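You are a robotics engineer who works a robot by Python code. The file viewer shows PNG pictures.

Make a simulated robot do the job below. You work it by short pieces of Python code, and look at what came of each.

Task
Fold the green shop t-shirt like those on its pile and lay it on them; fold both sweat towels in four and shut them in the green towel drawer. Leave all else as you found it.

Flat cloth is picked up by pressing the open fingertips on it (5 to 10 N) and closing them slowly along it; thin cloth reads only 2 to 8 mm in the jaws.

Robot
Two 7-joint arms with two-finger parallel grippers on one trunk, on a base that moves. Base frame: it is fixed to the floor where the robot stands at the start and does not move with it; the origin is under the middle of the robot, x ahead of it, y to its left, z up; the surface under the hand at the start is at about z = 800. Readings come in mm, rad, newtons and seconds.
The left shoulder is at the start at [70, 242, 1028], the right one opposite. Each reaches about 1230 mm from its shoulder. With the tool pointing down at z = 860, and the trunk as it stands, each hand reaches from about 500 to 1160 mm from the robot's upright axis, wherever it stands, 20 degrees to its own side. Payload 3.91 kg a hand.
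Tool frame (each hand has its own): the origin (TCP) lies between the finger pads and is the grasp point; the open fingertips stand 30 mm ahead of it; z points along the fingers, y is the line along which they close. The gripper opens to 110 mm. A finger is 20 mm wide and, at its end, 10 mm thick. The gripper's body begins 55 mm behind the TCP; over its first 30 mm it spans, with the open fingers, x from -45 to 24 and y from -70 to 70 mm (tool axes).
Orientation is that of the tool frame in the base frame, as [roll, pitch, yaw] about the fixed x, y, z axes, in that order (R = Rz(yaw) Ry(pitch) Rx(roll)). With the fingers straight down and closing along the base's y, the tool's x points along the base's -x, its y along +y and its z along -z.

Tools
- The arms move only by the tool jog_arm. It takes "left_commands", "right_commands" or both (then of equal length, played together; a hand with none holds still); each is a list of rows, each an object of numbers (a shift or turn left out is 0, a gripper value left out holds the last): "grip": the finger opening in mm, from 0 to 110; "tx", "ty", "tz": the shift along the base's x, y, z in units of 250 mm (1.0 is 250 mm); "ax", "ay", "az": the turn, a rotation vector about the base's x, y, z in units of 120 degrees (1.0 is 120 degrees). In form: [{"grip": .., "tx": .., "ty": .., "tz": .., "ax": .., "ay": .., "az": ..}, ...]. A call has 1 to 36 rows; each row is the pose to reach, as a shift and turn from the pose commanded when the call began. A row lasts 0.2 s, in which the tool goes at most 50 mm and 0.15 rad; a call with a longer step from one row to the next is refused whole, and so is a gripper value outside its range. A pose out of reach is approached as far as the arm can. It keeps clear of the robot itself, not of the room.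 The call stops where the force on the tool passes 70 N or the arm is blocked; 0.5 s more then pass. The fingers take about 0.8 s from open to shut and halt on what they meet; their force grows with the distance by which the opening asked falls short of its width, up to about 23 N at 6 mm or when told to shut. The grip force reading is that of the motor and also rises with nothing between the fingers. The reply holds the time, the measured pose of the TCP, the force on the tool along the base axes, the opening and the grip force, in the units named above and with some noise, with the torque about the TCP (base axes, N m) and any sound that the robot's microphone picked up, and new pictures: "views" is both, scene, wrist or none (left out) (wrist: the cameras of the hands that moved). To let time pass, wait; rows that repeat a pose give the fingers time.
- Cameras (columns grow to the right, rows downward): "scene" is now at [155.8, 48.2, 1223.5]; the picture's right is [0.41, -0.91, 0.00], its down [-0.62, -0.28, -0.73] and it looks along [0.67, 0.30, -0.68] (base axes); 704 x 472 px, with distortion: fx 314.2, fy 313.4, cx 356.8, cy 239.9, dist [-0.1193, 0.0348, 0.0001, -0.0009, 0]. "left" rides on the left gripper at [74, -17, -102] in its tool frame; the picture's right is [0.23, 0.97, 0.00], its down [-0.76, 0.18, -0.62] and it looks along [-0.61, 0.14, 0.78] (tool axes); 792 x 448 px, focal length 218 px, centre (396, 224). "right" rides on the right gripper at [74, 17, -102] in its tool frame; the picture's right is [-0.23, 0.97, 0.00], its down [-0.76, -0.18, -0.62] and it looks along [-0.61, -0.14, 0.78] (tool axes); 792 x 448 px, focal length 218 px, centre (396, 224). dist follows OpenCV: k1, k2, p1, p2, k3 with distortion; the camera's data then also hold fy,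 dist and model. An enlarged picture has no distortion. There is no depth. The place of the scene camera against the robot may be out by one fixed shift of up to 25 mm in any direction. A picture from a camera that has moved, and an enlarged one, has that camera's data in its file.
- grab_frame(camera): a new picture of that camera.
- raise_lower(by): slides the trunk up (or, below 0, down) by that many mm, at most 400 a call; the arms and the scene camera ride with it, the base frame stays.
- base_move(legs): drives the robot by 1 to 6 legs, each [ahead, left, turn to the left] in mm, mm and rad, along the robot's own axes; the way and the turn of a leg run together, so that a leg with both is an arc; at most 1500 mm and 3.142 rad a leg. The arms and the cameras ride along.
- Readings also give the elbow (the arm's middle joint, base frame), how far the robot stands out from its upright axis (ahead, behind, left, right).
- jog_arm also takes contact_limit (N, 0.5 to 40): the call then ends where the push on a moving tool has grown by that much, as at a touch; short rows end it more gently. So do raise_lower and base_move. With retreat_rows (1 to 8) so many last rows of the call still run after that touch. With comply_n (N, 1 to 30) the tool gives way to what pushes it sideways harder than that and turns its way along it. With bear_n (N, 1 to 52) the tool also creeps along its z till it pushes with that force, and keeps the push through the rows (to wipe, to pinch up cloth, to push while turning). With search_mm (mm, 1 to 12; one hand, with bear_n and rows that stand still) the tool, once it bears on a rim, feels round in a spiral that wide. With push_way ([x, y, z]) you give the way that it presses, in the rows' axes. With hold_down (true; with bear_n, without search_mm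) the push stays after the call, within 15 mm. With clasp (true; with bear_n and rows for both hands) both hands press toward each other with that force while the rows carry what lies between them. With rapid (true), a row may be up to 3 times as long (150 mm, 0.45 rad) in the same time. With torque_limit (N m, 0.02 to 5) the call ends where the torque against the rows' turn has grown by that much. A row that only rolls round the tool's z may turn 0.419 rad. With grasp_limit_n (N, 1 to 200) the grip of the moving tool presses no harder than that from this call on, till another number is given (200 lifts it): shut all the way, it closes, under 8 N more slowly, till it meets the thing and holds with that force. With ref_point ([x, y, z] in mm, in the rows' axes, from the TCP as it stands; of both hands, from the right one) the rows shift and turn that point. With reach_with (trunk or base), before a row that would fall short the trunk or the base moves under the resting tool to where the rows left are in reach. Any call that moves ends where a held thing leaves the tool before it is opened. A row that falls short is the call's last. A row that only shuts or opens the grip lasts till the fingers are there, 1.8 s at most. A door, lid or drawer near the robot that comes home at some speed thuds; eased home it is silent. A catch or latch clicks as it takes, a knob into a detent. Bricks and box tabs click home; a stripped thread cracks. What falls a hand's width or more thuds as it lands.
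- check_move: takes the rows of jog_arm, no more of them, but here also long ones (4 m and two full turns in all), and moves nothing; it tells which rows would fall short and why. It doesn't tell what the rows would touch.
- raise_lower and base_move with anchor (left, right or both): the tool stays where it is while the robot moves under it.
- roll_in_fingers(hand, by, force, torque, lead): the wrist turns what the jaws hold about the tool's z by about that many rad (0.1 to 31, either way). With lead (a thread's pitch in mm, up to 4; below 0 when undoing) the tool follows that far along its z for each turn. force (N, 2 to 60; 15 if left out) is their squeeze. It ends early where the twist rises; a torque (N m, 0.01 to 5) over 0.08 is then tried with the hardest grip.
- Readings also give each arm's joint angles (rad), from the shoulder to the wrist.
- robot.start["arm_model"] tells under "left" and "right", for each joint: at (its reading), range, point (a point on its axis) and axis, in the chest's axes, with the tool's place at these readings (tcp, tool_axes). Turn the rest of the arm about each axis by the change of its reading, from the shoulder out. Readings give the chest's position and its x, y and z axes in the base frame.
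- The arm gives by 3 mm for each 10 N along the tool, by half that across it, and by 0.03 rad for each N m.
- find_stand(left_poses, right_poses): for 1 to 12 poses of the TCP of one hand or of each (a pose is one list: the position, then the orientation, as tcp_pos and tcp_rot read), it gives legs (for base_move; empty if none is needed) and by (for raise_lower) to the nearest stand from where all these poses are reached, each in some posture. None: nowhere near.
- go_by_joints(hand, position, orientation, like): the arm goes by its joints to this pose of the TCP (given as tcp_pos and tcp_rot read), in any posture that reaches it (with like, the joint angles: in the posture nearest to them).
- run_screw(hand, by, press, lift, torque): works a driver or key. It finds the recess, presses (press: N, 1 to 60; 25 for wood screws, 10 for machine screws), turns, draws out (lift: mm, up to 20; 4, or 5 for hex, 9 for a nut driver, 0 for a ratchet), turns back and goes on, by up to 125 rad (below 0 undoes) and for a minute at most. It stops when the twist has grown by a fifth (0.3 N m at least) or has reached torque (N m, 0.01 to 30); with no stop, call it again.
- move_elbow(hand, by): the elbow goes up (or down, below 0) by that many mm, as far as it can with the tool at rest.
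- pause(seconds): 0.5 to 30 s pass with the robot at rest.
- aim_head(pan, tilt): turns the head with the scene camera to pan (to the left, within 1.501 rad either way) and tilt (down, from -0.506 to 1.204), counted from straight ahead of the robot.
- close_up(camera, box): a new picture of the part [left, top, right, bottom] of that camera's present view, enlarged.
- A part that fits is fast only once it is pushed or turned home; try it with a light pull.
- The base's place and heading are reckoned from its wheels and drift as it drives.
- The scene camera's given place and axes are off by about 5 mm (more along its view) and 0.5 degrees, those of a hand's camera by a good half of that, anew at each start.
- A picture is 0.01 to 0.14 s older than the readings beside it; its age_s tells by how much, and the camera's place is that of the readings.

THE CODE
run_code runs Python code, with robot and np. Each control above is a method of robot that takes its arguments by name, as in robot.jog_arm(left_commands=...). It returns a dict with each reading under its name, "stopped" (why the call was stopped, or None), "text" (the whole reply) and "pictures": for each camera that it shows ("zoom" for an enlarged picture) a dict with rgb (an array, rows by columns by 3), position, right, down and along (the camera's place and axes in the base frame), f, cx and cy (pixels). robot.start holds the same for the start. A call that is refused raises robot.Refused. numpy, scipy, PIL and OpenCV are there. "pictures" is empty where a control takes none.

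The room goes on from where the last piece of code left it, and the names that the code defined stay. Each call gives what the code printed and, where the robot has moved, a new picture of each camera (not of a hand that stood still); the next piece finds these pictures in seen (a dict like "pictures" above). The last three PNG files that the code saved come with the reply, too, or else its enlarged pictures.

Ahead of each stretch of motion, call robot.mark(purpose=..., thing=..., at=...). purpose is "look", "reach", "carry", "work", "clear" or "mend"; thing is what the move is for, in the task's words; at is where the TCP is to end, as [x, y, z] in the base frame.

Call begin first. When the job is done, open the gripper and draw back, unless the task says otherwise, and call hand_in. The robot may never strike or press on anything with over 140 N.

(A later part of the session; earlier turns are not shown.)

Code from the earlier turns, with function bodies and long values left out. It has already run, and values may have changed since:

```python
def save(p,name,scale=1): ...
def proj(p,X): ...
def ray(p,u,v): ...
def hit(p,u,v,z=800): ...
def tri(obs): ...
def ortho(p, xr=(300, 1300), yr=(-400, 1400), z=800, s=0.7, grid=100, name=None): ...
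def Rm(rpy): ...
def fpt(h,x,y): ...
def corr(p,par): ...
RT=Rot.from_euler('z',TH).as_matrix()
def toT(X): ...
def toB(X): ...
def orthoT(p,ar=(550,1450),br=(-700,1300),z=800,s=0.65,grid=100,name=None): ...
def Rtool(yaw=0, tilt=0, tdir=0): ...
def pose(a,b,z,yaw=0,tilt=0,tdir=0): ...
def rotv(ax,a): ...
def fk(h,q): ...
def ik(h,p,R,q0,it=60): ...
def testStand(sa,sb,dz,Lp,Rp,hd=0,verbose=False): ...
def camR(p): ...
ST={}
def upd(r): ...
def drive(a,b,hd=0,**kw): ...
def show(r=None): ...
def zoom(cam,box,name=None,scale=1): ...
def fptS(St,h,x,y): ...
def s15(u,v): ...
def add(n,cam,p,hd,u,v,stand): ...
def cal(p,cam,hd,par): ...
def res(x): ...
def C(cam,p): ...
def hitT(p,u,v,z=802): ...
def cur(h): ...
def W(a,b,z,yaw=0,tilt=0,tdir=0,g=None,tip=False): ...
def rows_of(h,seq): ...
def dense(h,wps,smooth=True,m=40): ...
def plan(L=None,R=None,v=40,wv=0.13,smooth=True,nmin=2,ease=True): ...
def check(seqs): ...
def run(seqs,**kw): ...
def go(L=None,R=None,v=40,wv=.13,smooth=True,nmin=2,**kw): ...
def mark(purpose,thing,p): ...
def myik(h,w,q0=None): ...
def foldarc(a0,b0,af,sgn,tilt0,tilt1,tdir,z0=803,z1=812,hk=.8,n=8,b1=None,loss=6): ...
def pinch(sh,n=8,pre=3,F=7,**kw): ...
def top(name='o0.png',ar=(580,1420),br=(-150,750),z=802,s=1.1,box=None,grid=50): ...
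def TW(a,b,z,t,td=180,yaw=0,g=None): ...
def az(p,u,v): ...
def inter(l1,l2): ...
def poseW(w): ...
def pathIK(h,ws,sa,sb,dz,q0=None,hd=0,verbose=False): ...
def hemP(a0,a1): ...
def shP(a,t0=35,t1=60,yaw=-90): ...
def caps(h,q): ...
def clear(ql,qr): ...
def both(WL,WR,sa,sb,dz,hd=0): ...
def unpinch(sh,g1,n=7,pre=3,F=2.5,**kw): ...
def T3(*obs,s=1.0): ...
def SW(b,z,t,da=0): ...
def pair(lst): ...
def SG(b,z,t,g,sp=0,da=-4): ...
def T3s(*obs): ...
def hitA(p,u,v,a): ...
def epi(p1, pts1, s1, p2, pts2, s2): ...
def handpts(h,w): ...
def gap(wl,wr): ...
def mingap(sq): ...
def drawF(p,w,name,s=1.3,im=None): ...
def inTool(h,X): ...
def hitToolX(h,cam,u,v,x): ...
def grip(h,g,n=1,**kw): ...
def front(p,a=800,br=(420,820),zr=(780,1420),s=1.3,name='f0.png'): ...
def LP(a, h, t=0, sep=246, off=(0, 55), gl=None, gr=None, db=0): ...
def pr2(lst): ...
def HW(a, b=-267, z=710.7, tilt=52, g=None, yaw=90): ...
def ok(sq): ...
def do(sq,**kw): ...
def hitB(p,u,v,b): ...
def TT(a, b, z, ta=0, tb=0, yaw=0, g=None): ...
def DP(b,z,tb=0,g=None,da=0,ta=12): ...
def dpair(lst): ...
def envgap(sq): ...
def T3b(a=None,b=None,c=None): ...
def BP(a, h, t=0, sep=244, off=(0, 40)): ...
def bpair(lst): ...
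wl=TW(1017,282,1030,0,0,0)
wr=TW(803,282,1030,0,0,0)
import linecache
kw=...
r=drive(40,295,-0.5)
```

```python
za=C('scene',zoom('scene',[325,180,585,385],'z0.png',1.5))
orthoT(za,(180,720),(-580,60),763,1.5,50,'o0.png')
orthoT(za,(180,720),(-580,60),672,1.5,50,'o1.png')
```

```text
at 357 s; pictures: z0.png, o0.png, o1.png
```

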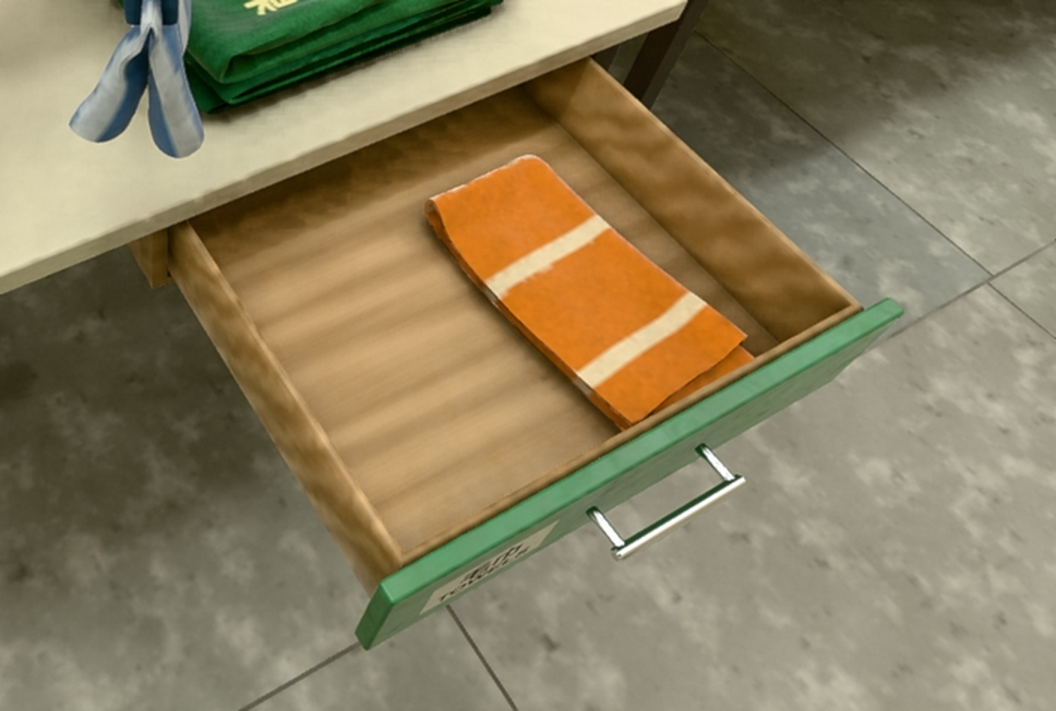

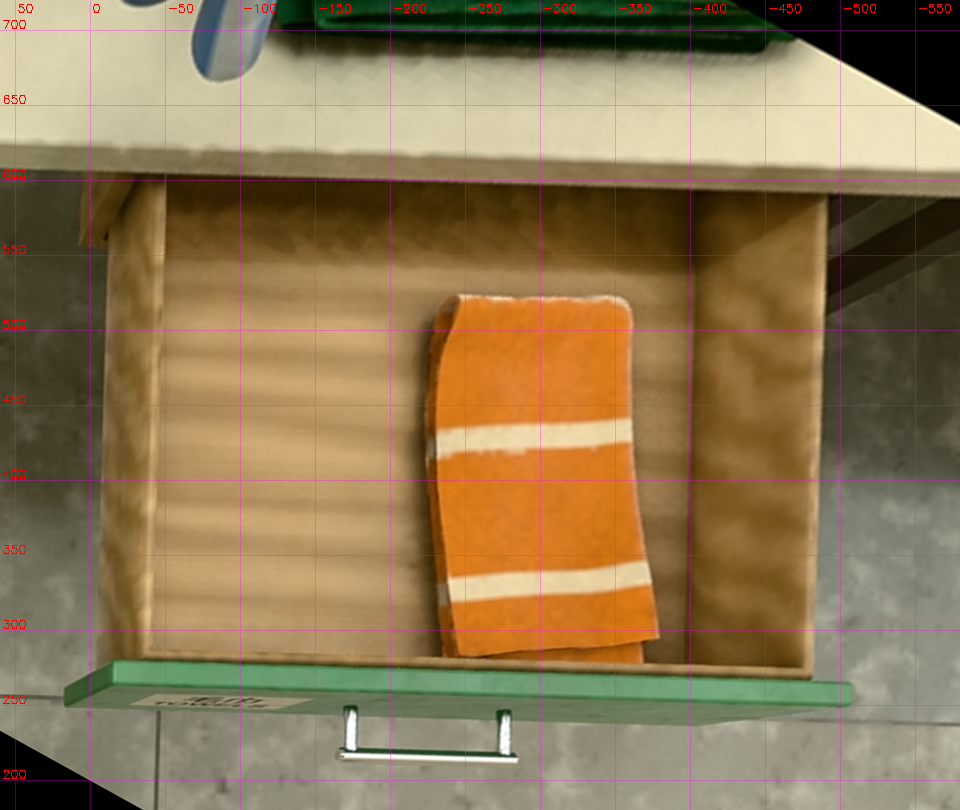

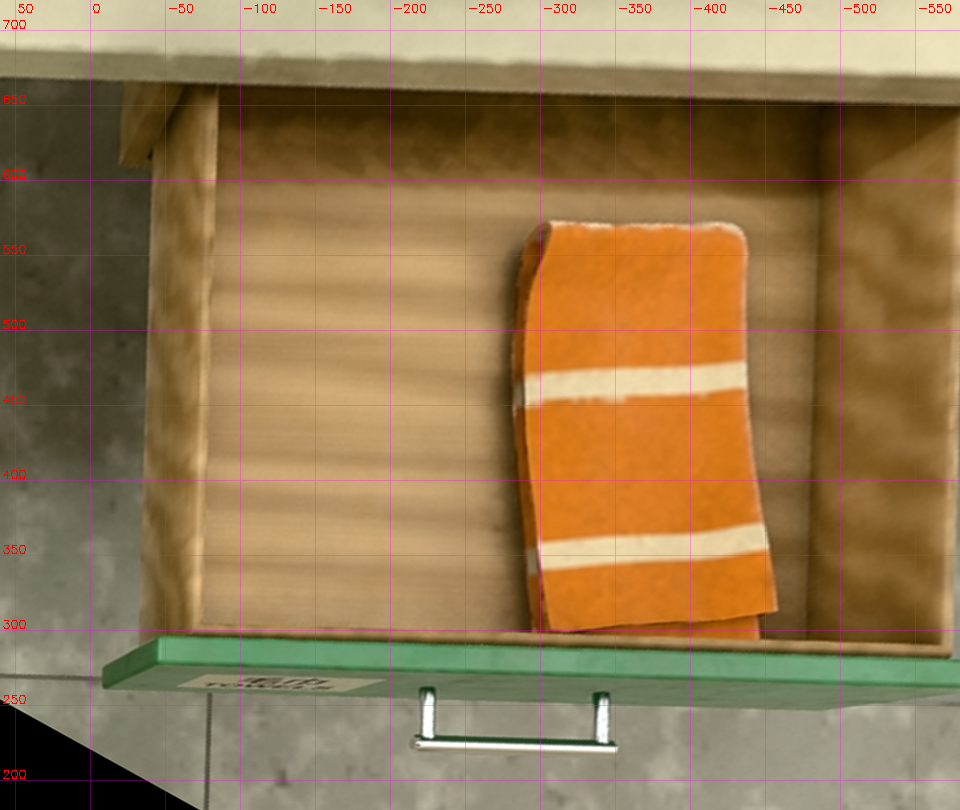

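```python
def envgap(sq):
    m=1e9
    for h in sq:
        for w in sq[h]:
            X=handpts(h,w); a=X[:,0]-0.024*(X[:,1]+300); b=X[:,1]+0.028*(X[:,0]-450); z=X[:,2]
            def bd(lo,hi): 
                Q=np.stack([a,b,z],1); return np.linalg.norm(np.maximum(0,np.maximum(np.array(lo)-Q,Q-np.array(hi))),axis=1).min()
            m=min(m,bd((592,-600,770),(1400,1100,800)),bd((256,-515,650),(282,-15,767)),bd((280,-495,650),(620,-481,762)),bd((280,-46,650),(620,-35,762)))
    return round(float(m))
kw=dpair([(-120,925,0,None,-13,6),(-98,850,0,None,-17),(-94,802,0,None,-17),(-112,782,1,None,-16),(-152,767,4,None,-14),(-192,741,7,None,-12),(-220,714,9,None,-10)])
kw['L']=[TT(620,-135,1018,2,0,-15)]+kw['L']; kw['R']=[TT(414,-82,1018,0,0,-15)]+kw['R']
sq=plan(**kw,v=28); print(len(sq['left']),mingap(sq),envgap(sq),ok(sq))
print([round(float(np.linalg.norm((a[0]+30*a[1].as_matrix()[:,2]@RT)-(b[0]+30*b[1].as_matrix()[:,2]@RT))),0) for a,b in zip(sq['left'],sq['right'])])
print([(a[0]+30*a[1].as_matrix()[:,2]@RT).round().tolist() for a in sq['left']])
```

```text
24 32 19 True
[214.0, 214.0, 214.0, 214.0, 213.0, 213.0, 213.0, 213.0, 212.0, 213.0, 213.0, 214.0, 214.0, 213.0, 214.0, 214.0, 214.0, 214.0, 214.0, 214.0, 214.0, 214.0, 214.0, 214.0]
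[[763.0, -118.0, 1024.0], [746.0, -121.0, 1024.0], [724.0, -125.0, 1023.0], [701.0, -128.0, 1023.0], [678.0, -131.0, 1022.0], [656.0, -133.0, 1021.0], [633.0, -135.0, 1019.0], [611.0, -135.0, 1016.0], [591.0, -133.0, 1003.0], [575.0, -130.0, 985.0], [560.0, -126.0, 964.0], [549.0, -121.0, 940.0], [544.0, -115.0, 914.0], [542.0, -107.0, 888.0], [541.0, -98.0, 862.0], [541.0, -94.0, 835.0], [541.0, -92.0, 808.0], [542.0, -104.0, 786.0], [543.0, -128.0, 775.0], [544.0, -153.0, 765.0], [544.0, -176.0, 751.0], [545.0, -197.0, 735.0], [546.0, -212.0, 721.0], [546.0, -218.0, 714.0]]
at 357 s; pictures: scene
```

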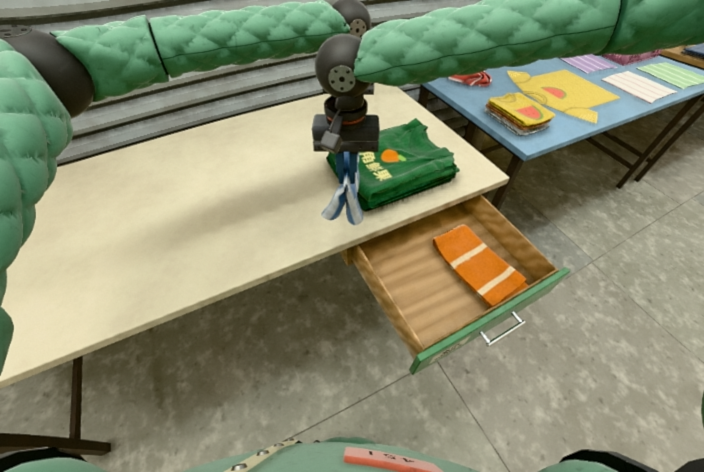

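```python
mark('carry','blue sweat towel, folded in four, to the green towel drawer',kw['L'][-1])
k1={h:kw[h][:4] for h in kw}
sq=plan(**k1,v=28); print(len(sq['left']),mingap(sq),envgap(sq))
r=do(sq); show(r)
za=C('scene',zoom('scene',[325,180,585,385],'z0.png',1.5))
```

```text
19 32 46
["left joints allow a turn about the tool's z of: [5.236, -1.222]", "right joints allow a turn about the tool's z of: [1.92, -4.189]"]
left T [532.4 -90.6 833.3] F [-1.3  0.1 -0.3] w 9.6 gf 21.7 q [1.42, 0.3, -1.87, 1.91, 1.13, -1.43, 2.2] elb [ 728.3  330.9 1166. ]
right T [324.9 -96.1 833.3] F [ 0.9 -0.1 -0.5] w 9.6 gf 19.8 q [1.58, 0.92, -2.2, 2.44, 1.06, -1.18, 1.13] elb [  86.4 -482.6 1237. ]
robot [ 32.  296.3] -0.509 chest z 1253.8 t 361.8
at 362 s; pictures: scene, right, left, z0.png
```

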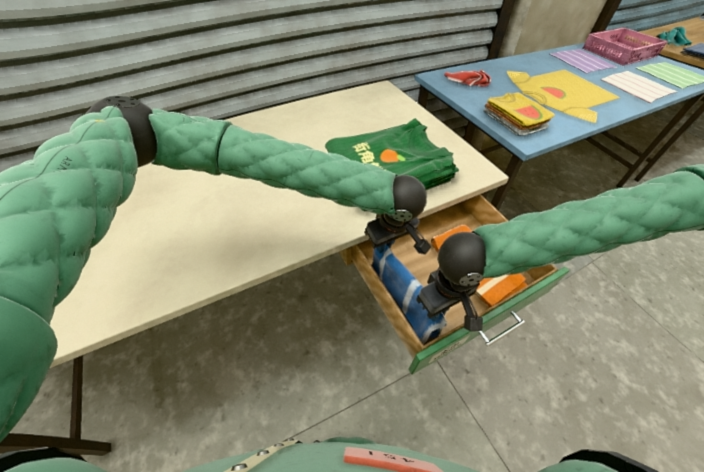

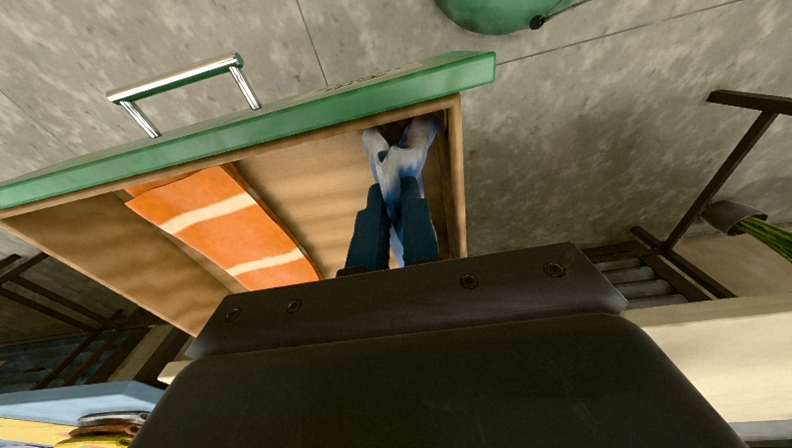

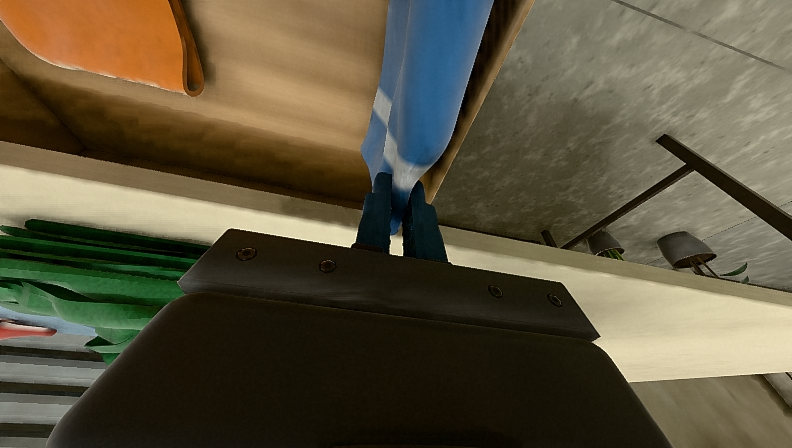

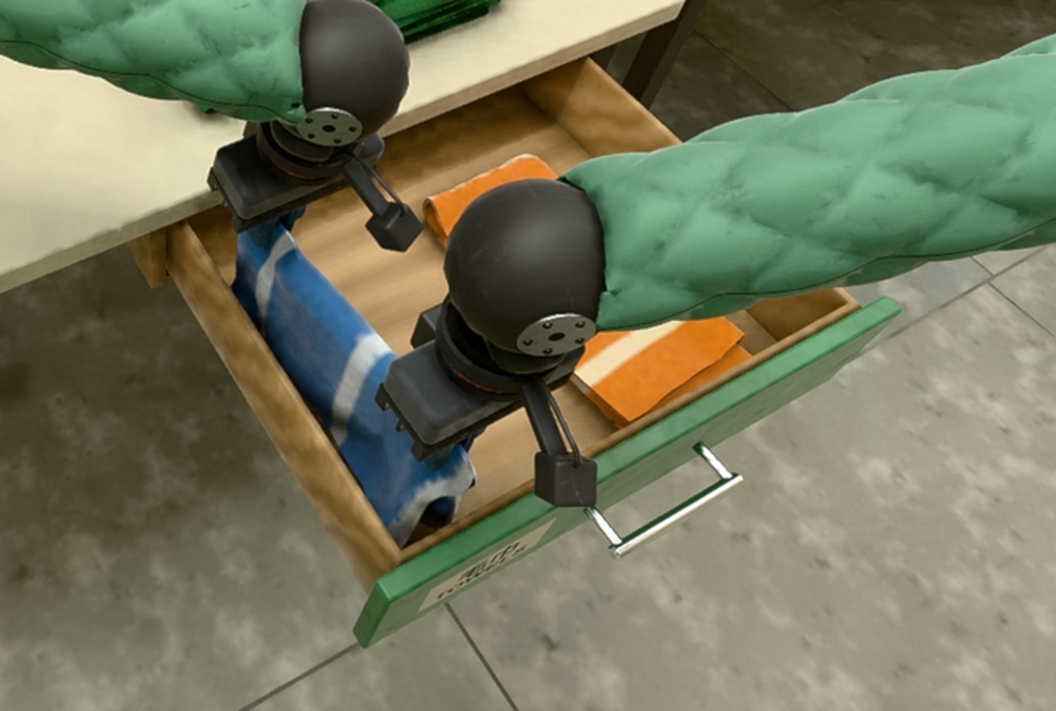

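```python
k2=dpair([(-112,782,1,None,-14),(-152,767,4,None,-11),(-192,741,7,None,-7),(-220,714,9,None,-4)])
sq=plan(**k2,v=24); print(len(sq['left']),mingap(sq),envgap(sq))
assert envgap(sq)>=8
r=do(sq); show(r)
za=C('scene',zoom('scene',[325,180,585,385],'z0.png',1.5))
```

```text
9 32 13
["left joints allow a turn about the tool's z of: [4.887, -1.047]", "right joints allow a turn about the tool's z of: [2.443, -3.665]"]
left T [ 546.  -223.3  742.6] F [-1.1  0.4  0. ] w 9.6 gf 21.8 q [1.32, 0.02, -1.89, 1.42, 1.22, -1.45, 2.0] elb [ 657.   197.4 1111. ]
right T [ 338.6 -225.7  744.2] F [ 0.6  0.2 -0.3] w 9.6 gf 19.5 q [1.43, 1.11, -2.12, 2.15, 1.22, -0.97, 0.63] elb [ -19.1 -490.7 1197. ]
robot [ 32.  296.3] -0.509 chest z 1253.8 t 364.7
at 365 s; pictures: scene, right, left, z0.png
```

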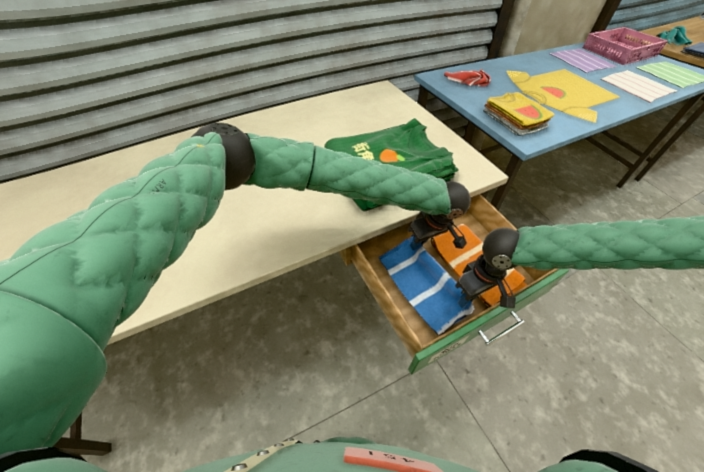

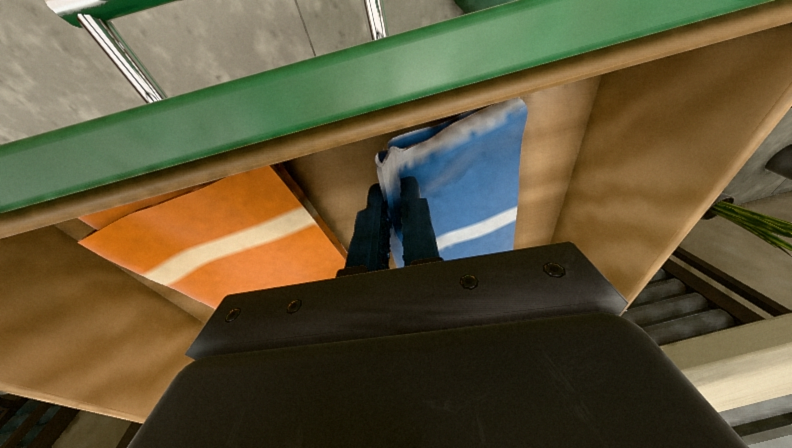

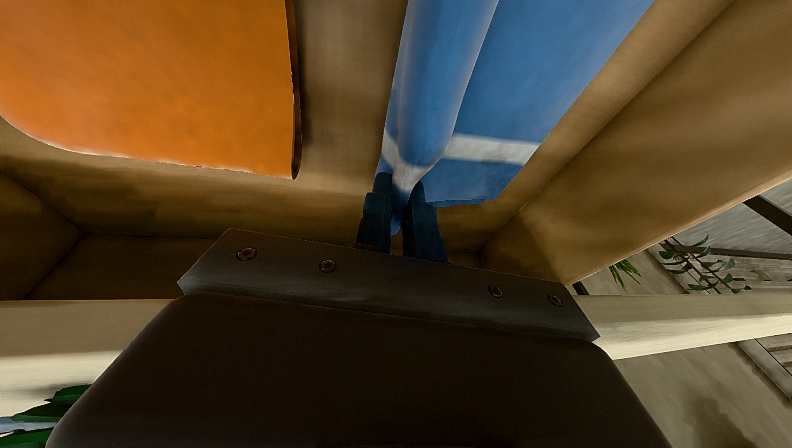

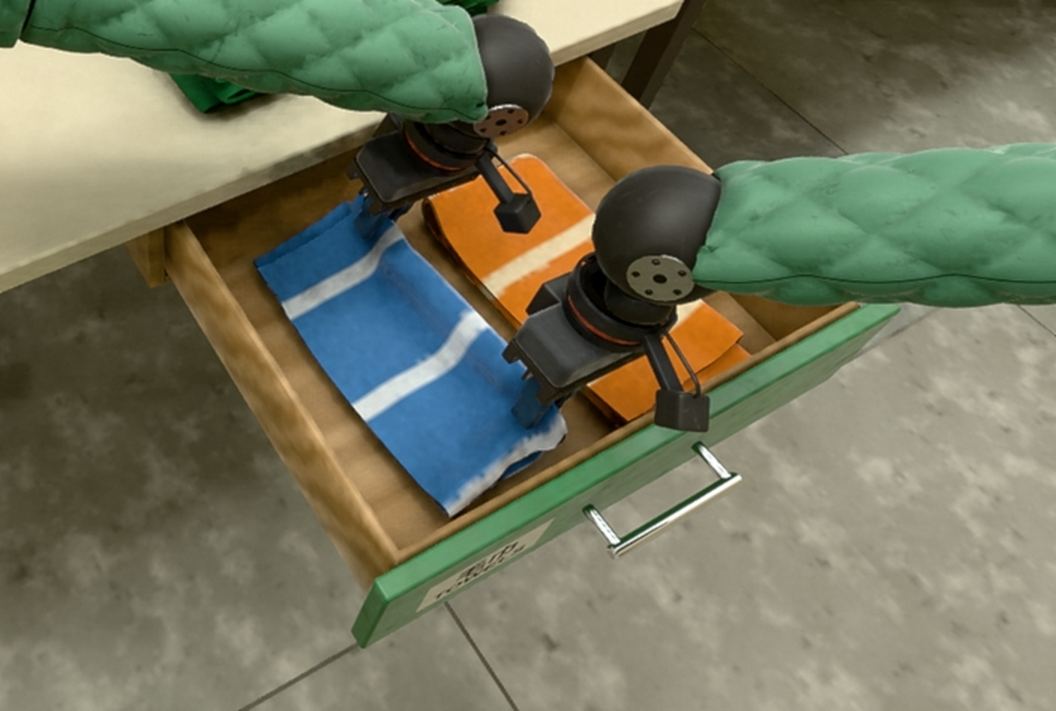

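```python
zr=zoom('right',[330,70,570,260],'zr.png',1.3); zl=zoom('left',[360,100,600,250],'zl.png',1.3)
zs=zoom('scene',[410,280,500,350],'zs.png',1.3)
```

```text
at 365 s; pictures: zr.png, zl.png, zs.png
```

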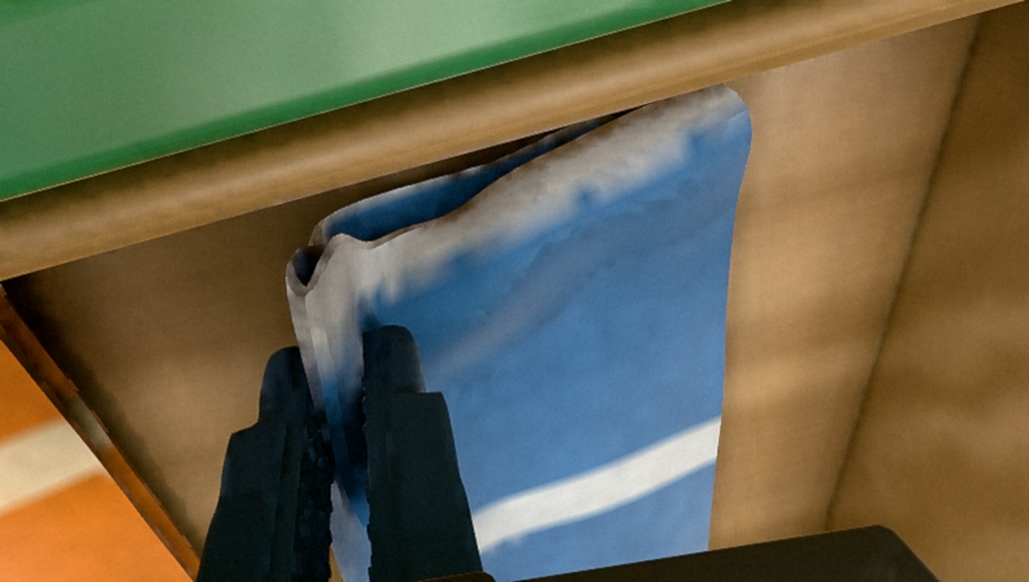

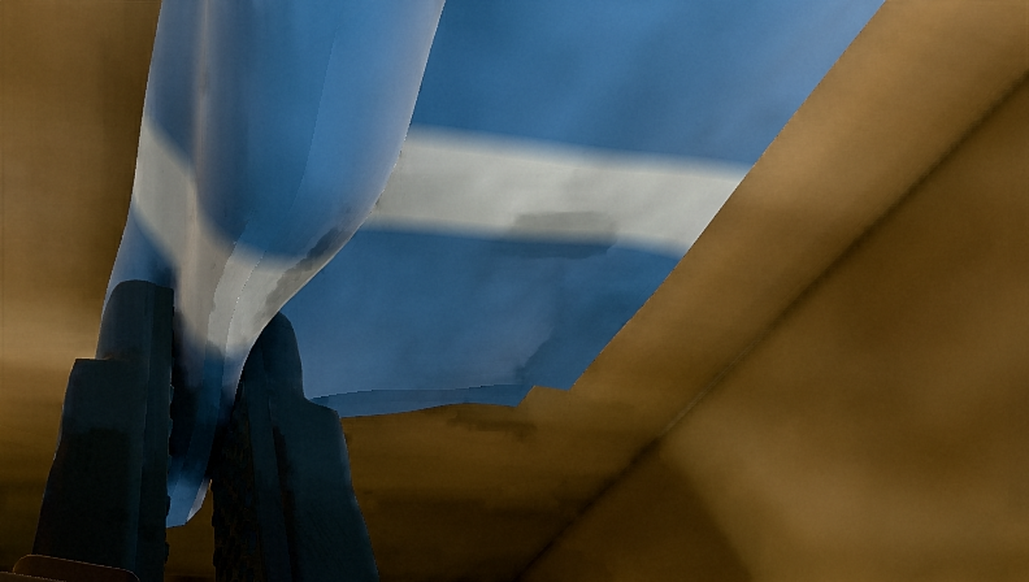

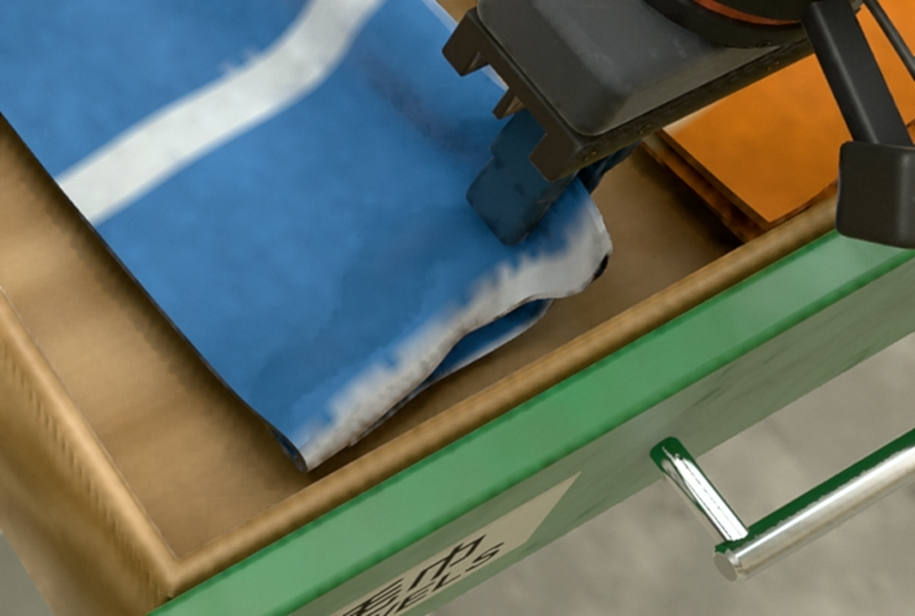

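```python
lst=[(-228,706,8,0),(-235,700,6,0),(-238,698,4,20),(-243,697,3,30),(-251,697,2,36),(-261,697,1,38),(-269,699,0,38),(-272,709,0,38),(-271,738,0,40),(-268,778,0,44),(-262,812,0,46),(-258,828,0,46)]
l=[DP(*x,da=-4) for x in lst]; sq={'left':[x[0] for x in l],'right':[x[1] for x in l]}; print(envgap(sq),mingap(sq))
assert envgap(sq)>=7
mark('clear','blue sweat towel',sq['left'][-1])
r=do(sq); show(r)
za=C('scene',zoom('scene',[325,180,585,385],'z0.png',1.5))
```

```text
14 32
["left joints allow a turn about the tool's z of: [5.061, -1.047]", "right joints allow a turn about the tool's z of: [2.443, -3.665]"]
left T [ 545.8 -256.6  857.5] F [-0.1  0.   0. ] w 46.7 gf 0.1 q [1.43, 0.05, -1.78, 1.53, 1.24, -1.44, 2.03] elb [ 675.2  205.1 1168. ]
right T [ 336.6 -260.6  857. ] F [-0.5  0.2  0.4] w 46.7 gf 0.0 q [1.6, 1.21, -2.07, 2.28, 1.25, -1.2, 0.64] elb [ -66.9 -492.2 1243. ]
robot [ 32.  296.3] -0.509 chest z 1253.9 t 367.6
at 368 s; pictures: scene, right, left, z0.png
```

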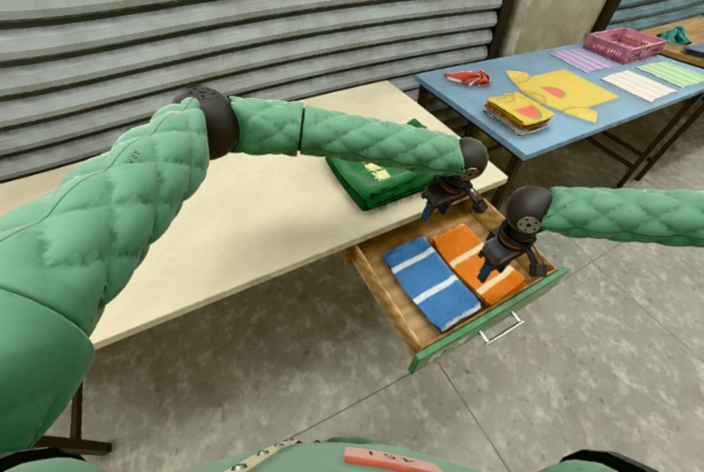

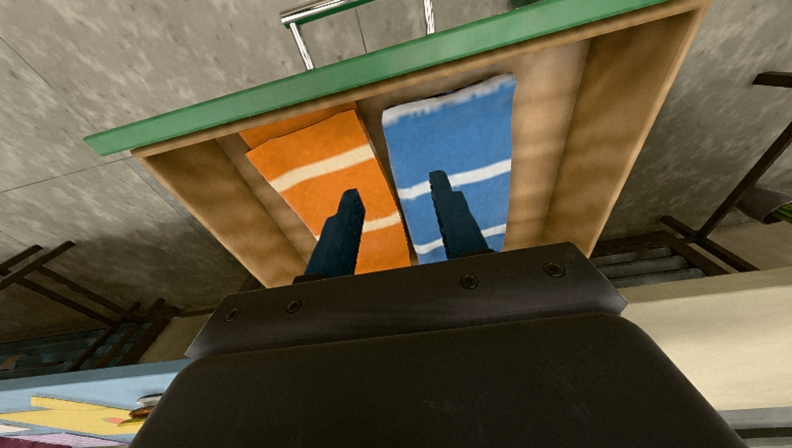

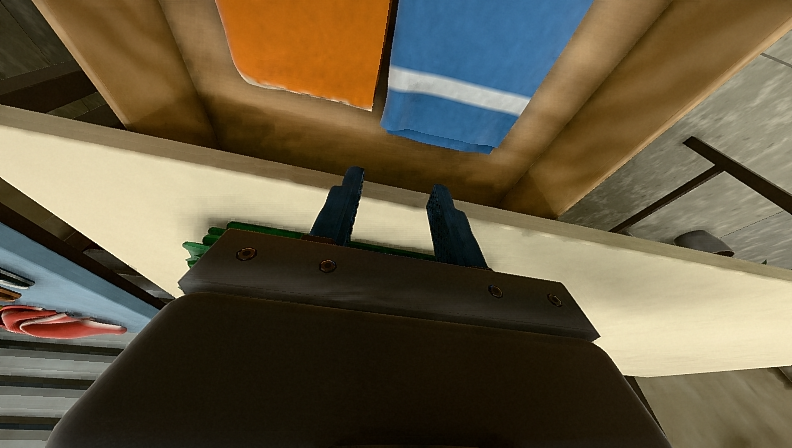

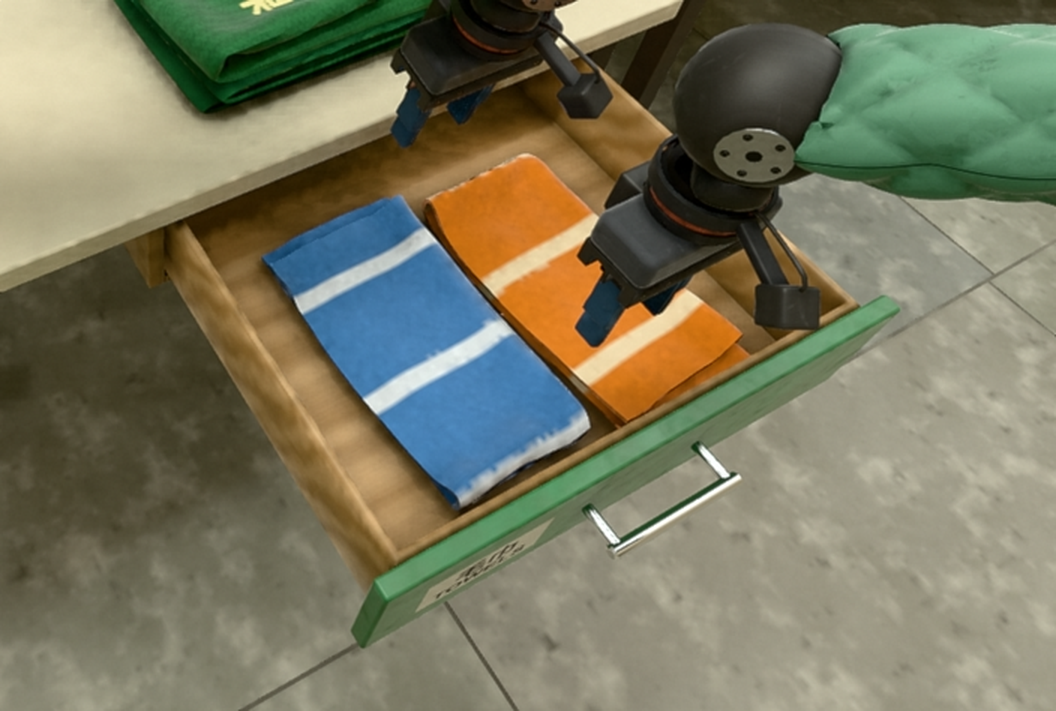

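```python
zb=C('scene',zoom('scene',[375,215,535,340],'z1.png',1.6))
orthoT(zb,(250,650),(-500,-50),682,2.0,50,'o1.png')
zr=C('right',zoom('right',[220,0,540,200],'zr.png',1.4))
zh=C('scene',zoom('scene',[465,295,540,355]))
save(zh,'zh.png',1.0)
```

```text
at 368 s; pictures: o1.png, zr.png, zh.png
```

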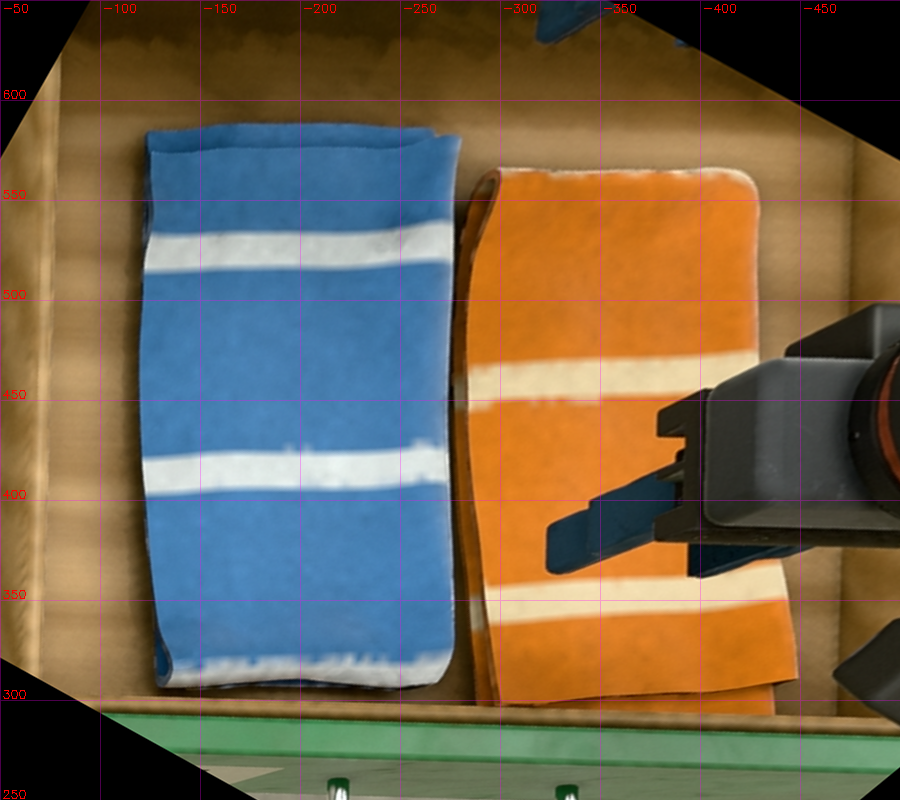

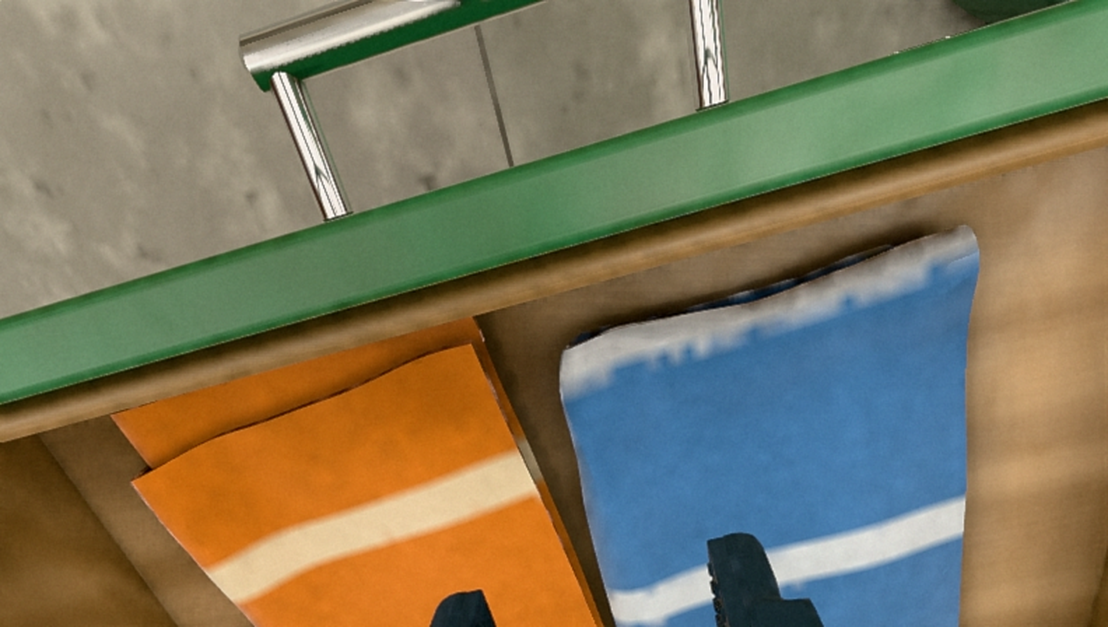

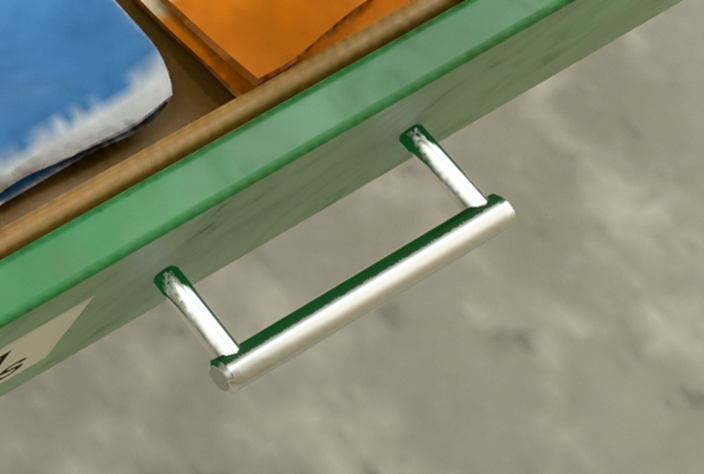

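```python
print('bar right end',T3s((zh,504,205,1),(zr,252,63,1.4)))
print('post R',T3s((zh,414,137,1),(zr,339,217,1.4)),'post L',T3s((zh,167,279,1),(zr,713,106,1.4)))
print('bar ends at z',hitT(zh,504,205,712),hitT(zh,220,377,712))
for ta in (15,25,35):
    R=[TT(270,-260,830,ta*.4,0,-1,25),TT(205,-258,785,ta*.8,0,-1,5),TT(192,-258,730,ta,0,-1,0),TT(203,-258,700,ta,0,-1,0),TT(400,-263,700,ta,0,-1,0),TT(560,-267,700,ta,0,-1,0)]
    sq=plan(R=R,v=40); print(ta,ok(sq),pathIK('right',R,32,296,227,q0=np.array(ST['right_joint angles']),hd=-0.509,verbose=True))
```

```text
bar right end (array([ 219.2, -329.6,  698.4]), [0.3, 0.3])
post R (array([ 255. , -326.6,  690.3]), [2.0, 2.0]) post L (array([ 258.2, -208.2,  699.7]), [2.8, 2.8])
bar ends at z [ 217.8 -320.1  712. ] [ 221.  -194.1  712. ]
NOT RUN: right hand would fall short: row 15, 16, 17, 18 (row 15: the arm would meet the other arm; short by 34.0 mm and 0.0 rad; the last pose is in reach with the trunk moved by 150.0 mm; with reach_with the robot looks for a place from which the rows are in reach)
right [ 267. -260.  860.] [ 1.58  1.38 -2.11  2.38  1.11 -1.13  0.6 ] 0 elbow [-164.8 -475.5 1234.8]
right [ 199. -258.  814.] [ 1.49  1.54 -2.19  2.42  0.88 -0.96  0.58] 0 elbow [-245.7 -446.2 1226.6]
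right [ 184. -258.  759.] [ 1.41  1.51 -2.26  2.36  0.7  -0.82  0.68] 0 elbow [-235.4 -450.2 1218.9]
right [ 195. -258.  729.] [ 1.37  1.44 -2.28  2.31  0.64 -0.78  0.75] 0 elbow [-201.1 -462.7 1209.4]
right [ 392. -263.  729.] [ 1.44  1.07 -2.18  2.08  0.88 -0.81  0.82] 0 elbow [  -0.9 -490.9 1195.9]
right [ 552. -267.  729.] [ 1.46  0.81 -2.12  1.81  1.12 -0.78  0.74] 0 elbow [ 139.9 -465.7 1193.9]
15 False [0, 0, 0, 0, 0, 0]
NOT RUN: right hand would fall short: row 16, 17, 18 (row 16: the arm would meet the other arm; short by 21.0 mm and 0.0 rad; the last pose is in reach with the trunk moved by 50.0 mm; with reach_with the robot looks for a place from which the rows are in reach)
right [ 265. -260.  860.] [ 1.57  1.42 -2.11  2.39  1.05 -1.07  0.6 ] 0 elbow [-182.6 -470.3 1233.1]
right [ 195. -258.  813.] [ 1.46  1.6  -2.2   2.44  0.75 -0.82  0.61] 0 elbow [-276.2 -431.5 1228.3]
right [ 179. -258.  757.] [ 1.38  1.57 -2.29  2.37  0.47 -0.64  0.79] 0 elbow [-265.4 -436.6 1222.3]
right [ 190. -258.  727.] [ 1.36  1.49 -2.32  2.32  0.38 -0.62  0.91] 0 elbow [-228.6 -452.5 1212.4]
right [ 387. -263.  727.] [ 1.44  1.11 -2.23  2.12  0.61 -0.67  1.01] 0 elbow [ -25.  -491.4 1196.2]
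right [ 547. -267.  727.] [ 1.48  0.84 -2.2   1.86  0.85 -0.63  0.96] 0 elbow [ 123.6 -471.4 1200.8]
25 False [0, 0, 0, 0, 0, 0]
right [ 263. -260.  859.] [ 1.55  1.45 -2.12  2.41  0.99 -1.01  0.61] 0 elbow [-199.8 -464.6 1231.6]
right [ 191. -258.  811.] [ 1.43  1.65 -2.23  2.44  0.58 -0.67  0.68] 0 elbow [-300.4 -418.  1230.8]
right [ 175. -258.  755.] [ 1.4   1.61 -2.38  2.35  0.12 -0.48  1.04] 0 elbow [-286.1 -425.9 1224.2]
right [ 186. -258.  725.] [ 1.39  1.52 -2.43  2.3  -0.03 -0.49  1.22] 0 elbow [-244.2 -446.1 1215.1]
right [ 383. -263.  725.] [ 1.47  1.12 -2.34  2.13  0.2  -0.57  1.34] 0 elbow [ -32.8 -492.  1202.8]
right [ 543. -267.  725.] [ 1.52  0.84 -2.31  1.89  0.42 -0.51  1.35] 0 elbow [ 121.3 -473.1 1212.4]
35 True [0, 0, 0, 0, 0, 0]
at 368 s; pictures: scene
```

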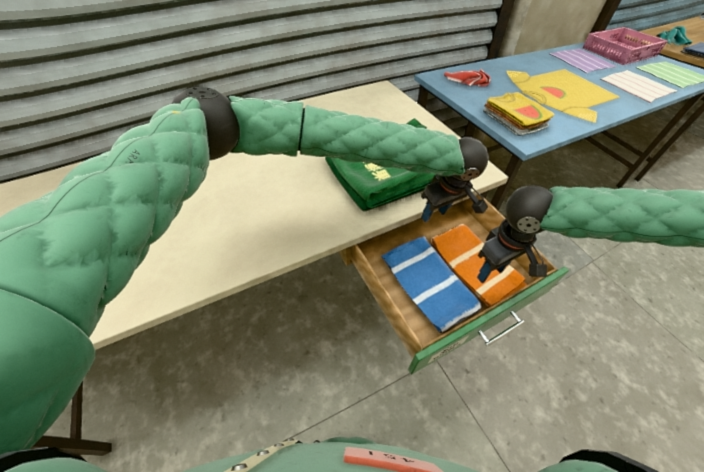

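```python
ta=20
R=[TT(275,-260,828,6,0,-1,28),TT(205,-260,790,15,0,-1,8),TT(188,-260,735,ta,0,-1,0),TT(196,-260,694,ta,0,-1,0)]
L=[TT(535,-200,880,10,0,-3,52),TT(535,-70,935,6,0,-10,60),TT(545,60,950,3,0,-18,68),TT(555,160,950,0,0,-25,72)]
sq=plan(L=L,R=R,v=38); print(len(sq['left']),mingap(sq),envgap(sq))
assert envgap(sq)>=12
mark('reach','green towel drawer handle',R[-1])
r=do(sq); show(r)
zh=C('scene',zoom('scene',[440,260,590,380],'zh.png',1.2))
```

```text
14 44 48
["left joints allow a turn about the tool's z of: [4.538, -1.396]", "right joints allow a turn about the tool's z of: [2.094, -3.84]"]
left T [555.1 159.9 980.1] F [-0.2 -0.  -0.2] w 70.4 gf 0.1 q [1.56, 0.86, -1.75, 2.37, 1.42, -1.44, 1.58] elb [ 731.1  627.3 1241. ]
right T [ 186.1 -259.5  722.5] F [-0.9 -0.   0.2] w 0.0 gf 16.9 q [1.31, 1.49, -2.24, 2.33, 0.5, -0.69, 0.81] elb [-226.4 -452.4 1211. ]
robot [ 32.  296.3] -0.509 chest z 1252.0 t 370.9
at 371 s; pictures: scene, right, left, zh.png
```

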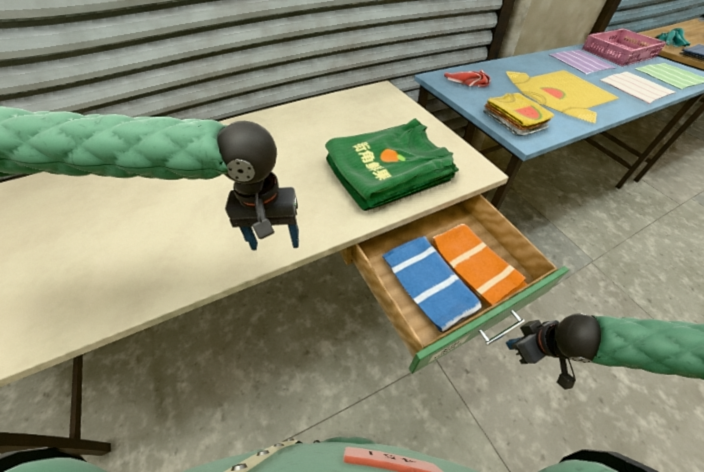

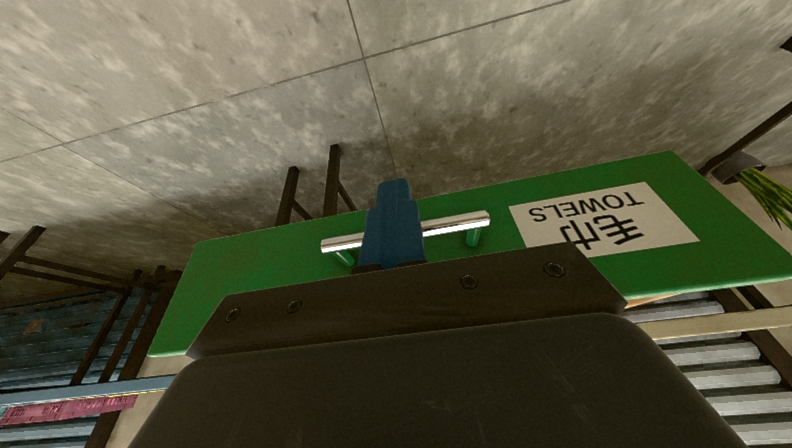

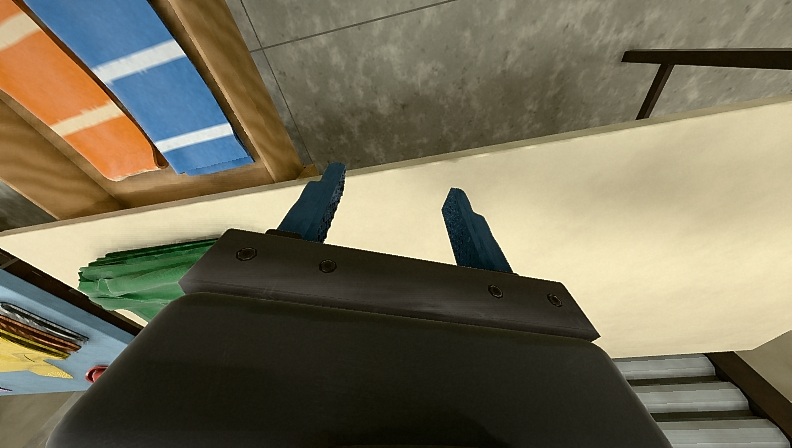

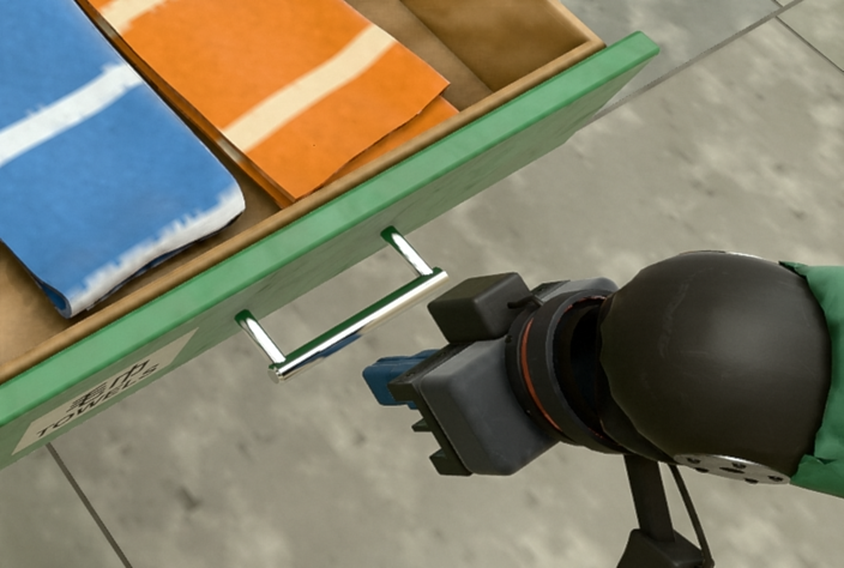

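```python
pr=C('right',seen['right'])
print(T3s((zh,277,373,1.2),(pr,489,219,1)),T3s((zh,441,276,1.2),(pr,321,247,1)))
zs=C('scene',zoom('scene',[305,105,480,220],'zs.png',1.5))
```

```text
(array([ 222.4, -198.7,  712.3]), [2.4, 2.4]) (array([ 216.8, -322.5,  711.7]), [3.5, 3.5])
at 371 s; pictures: zs.png
```

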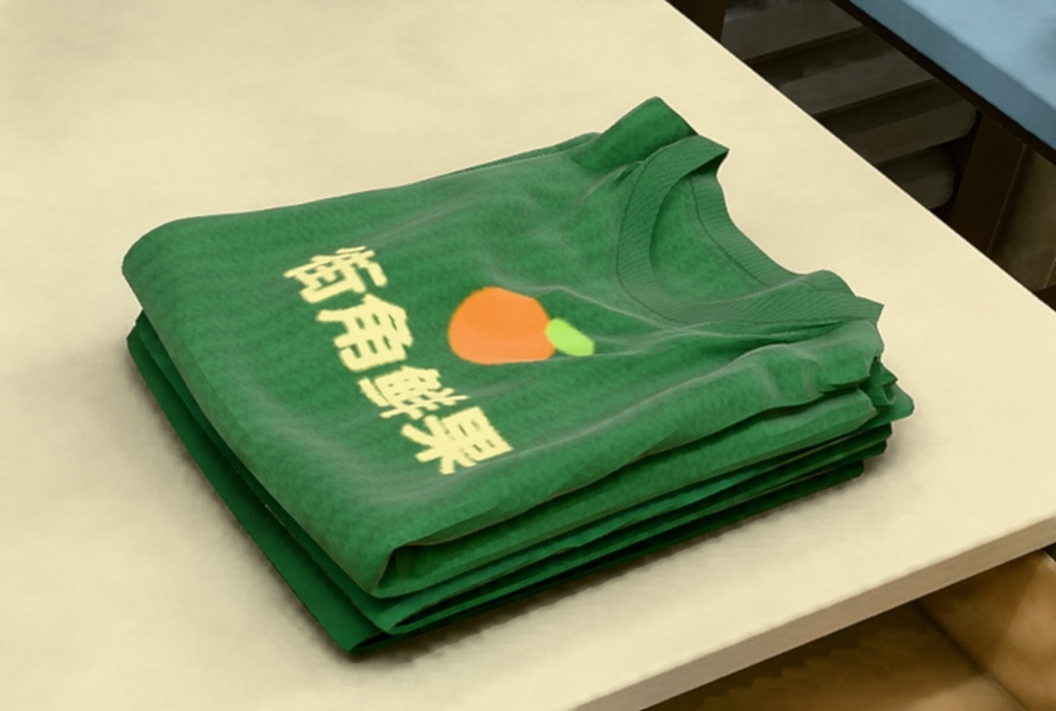

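```python
def PW(a): return TT(a,-260-0.027*(a-205),694,ta,0,-1,0)
mark('work','green towel drawer',PW(552))
As=[203,211,222,240,264,292,322,352,382,412,441,468,492,511,524,532]
sq={'right':[PW(a) for a in As]}; print(envgap({'right':[PW(560)]}))
r=do(sq); show(r)
zh=C('scene',zoom('scene',[330,170,530,310],'zh.png',1.3))
```

```text
19
["right joints allow a turn about the tool's z of: [2.443, -4.189]"]
left T [555.2 160.3 980.3] F [-0.1  0.   0.2] w 70.4 gf 0.1 q [1.56, 0.86, -1.75, 2.37, 1.42, -1.44, 1.59] elb [ 731.1  627.3 1242. ]
right T [ 518.1 -268.6  719.2] F [-11.9   0.2  -6.3] w 0.0 gf 17.2 q [1.37, 0.92, -2.03, 1.9, 0.92, -0.78, 0.81] elb [  79.7 -477.3 1168. ]
robot [ 32.  296.3] -0.509 chest z 1253.8 t 374.4
at 374 s; pictures: scene, right, zh.png
```

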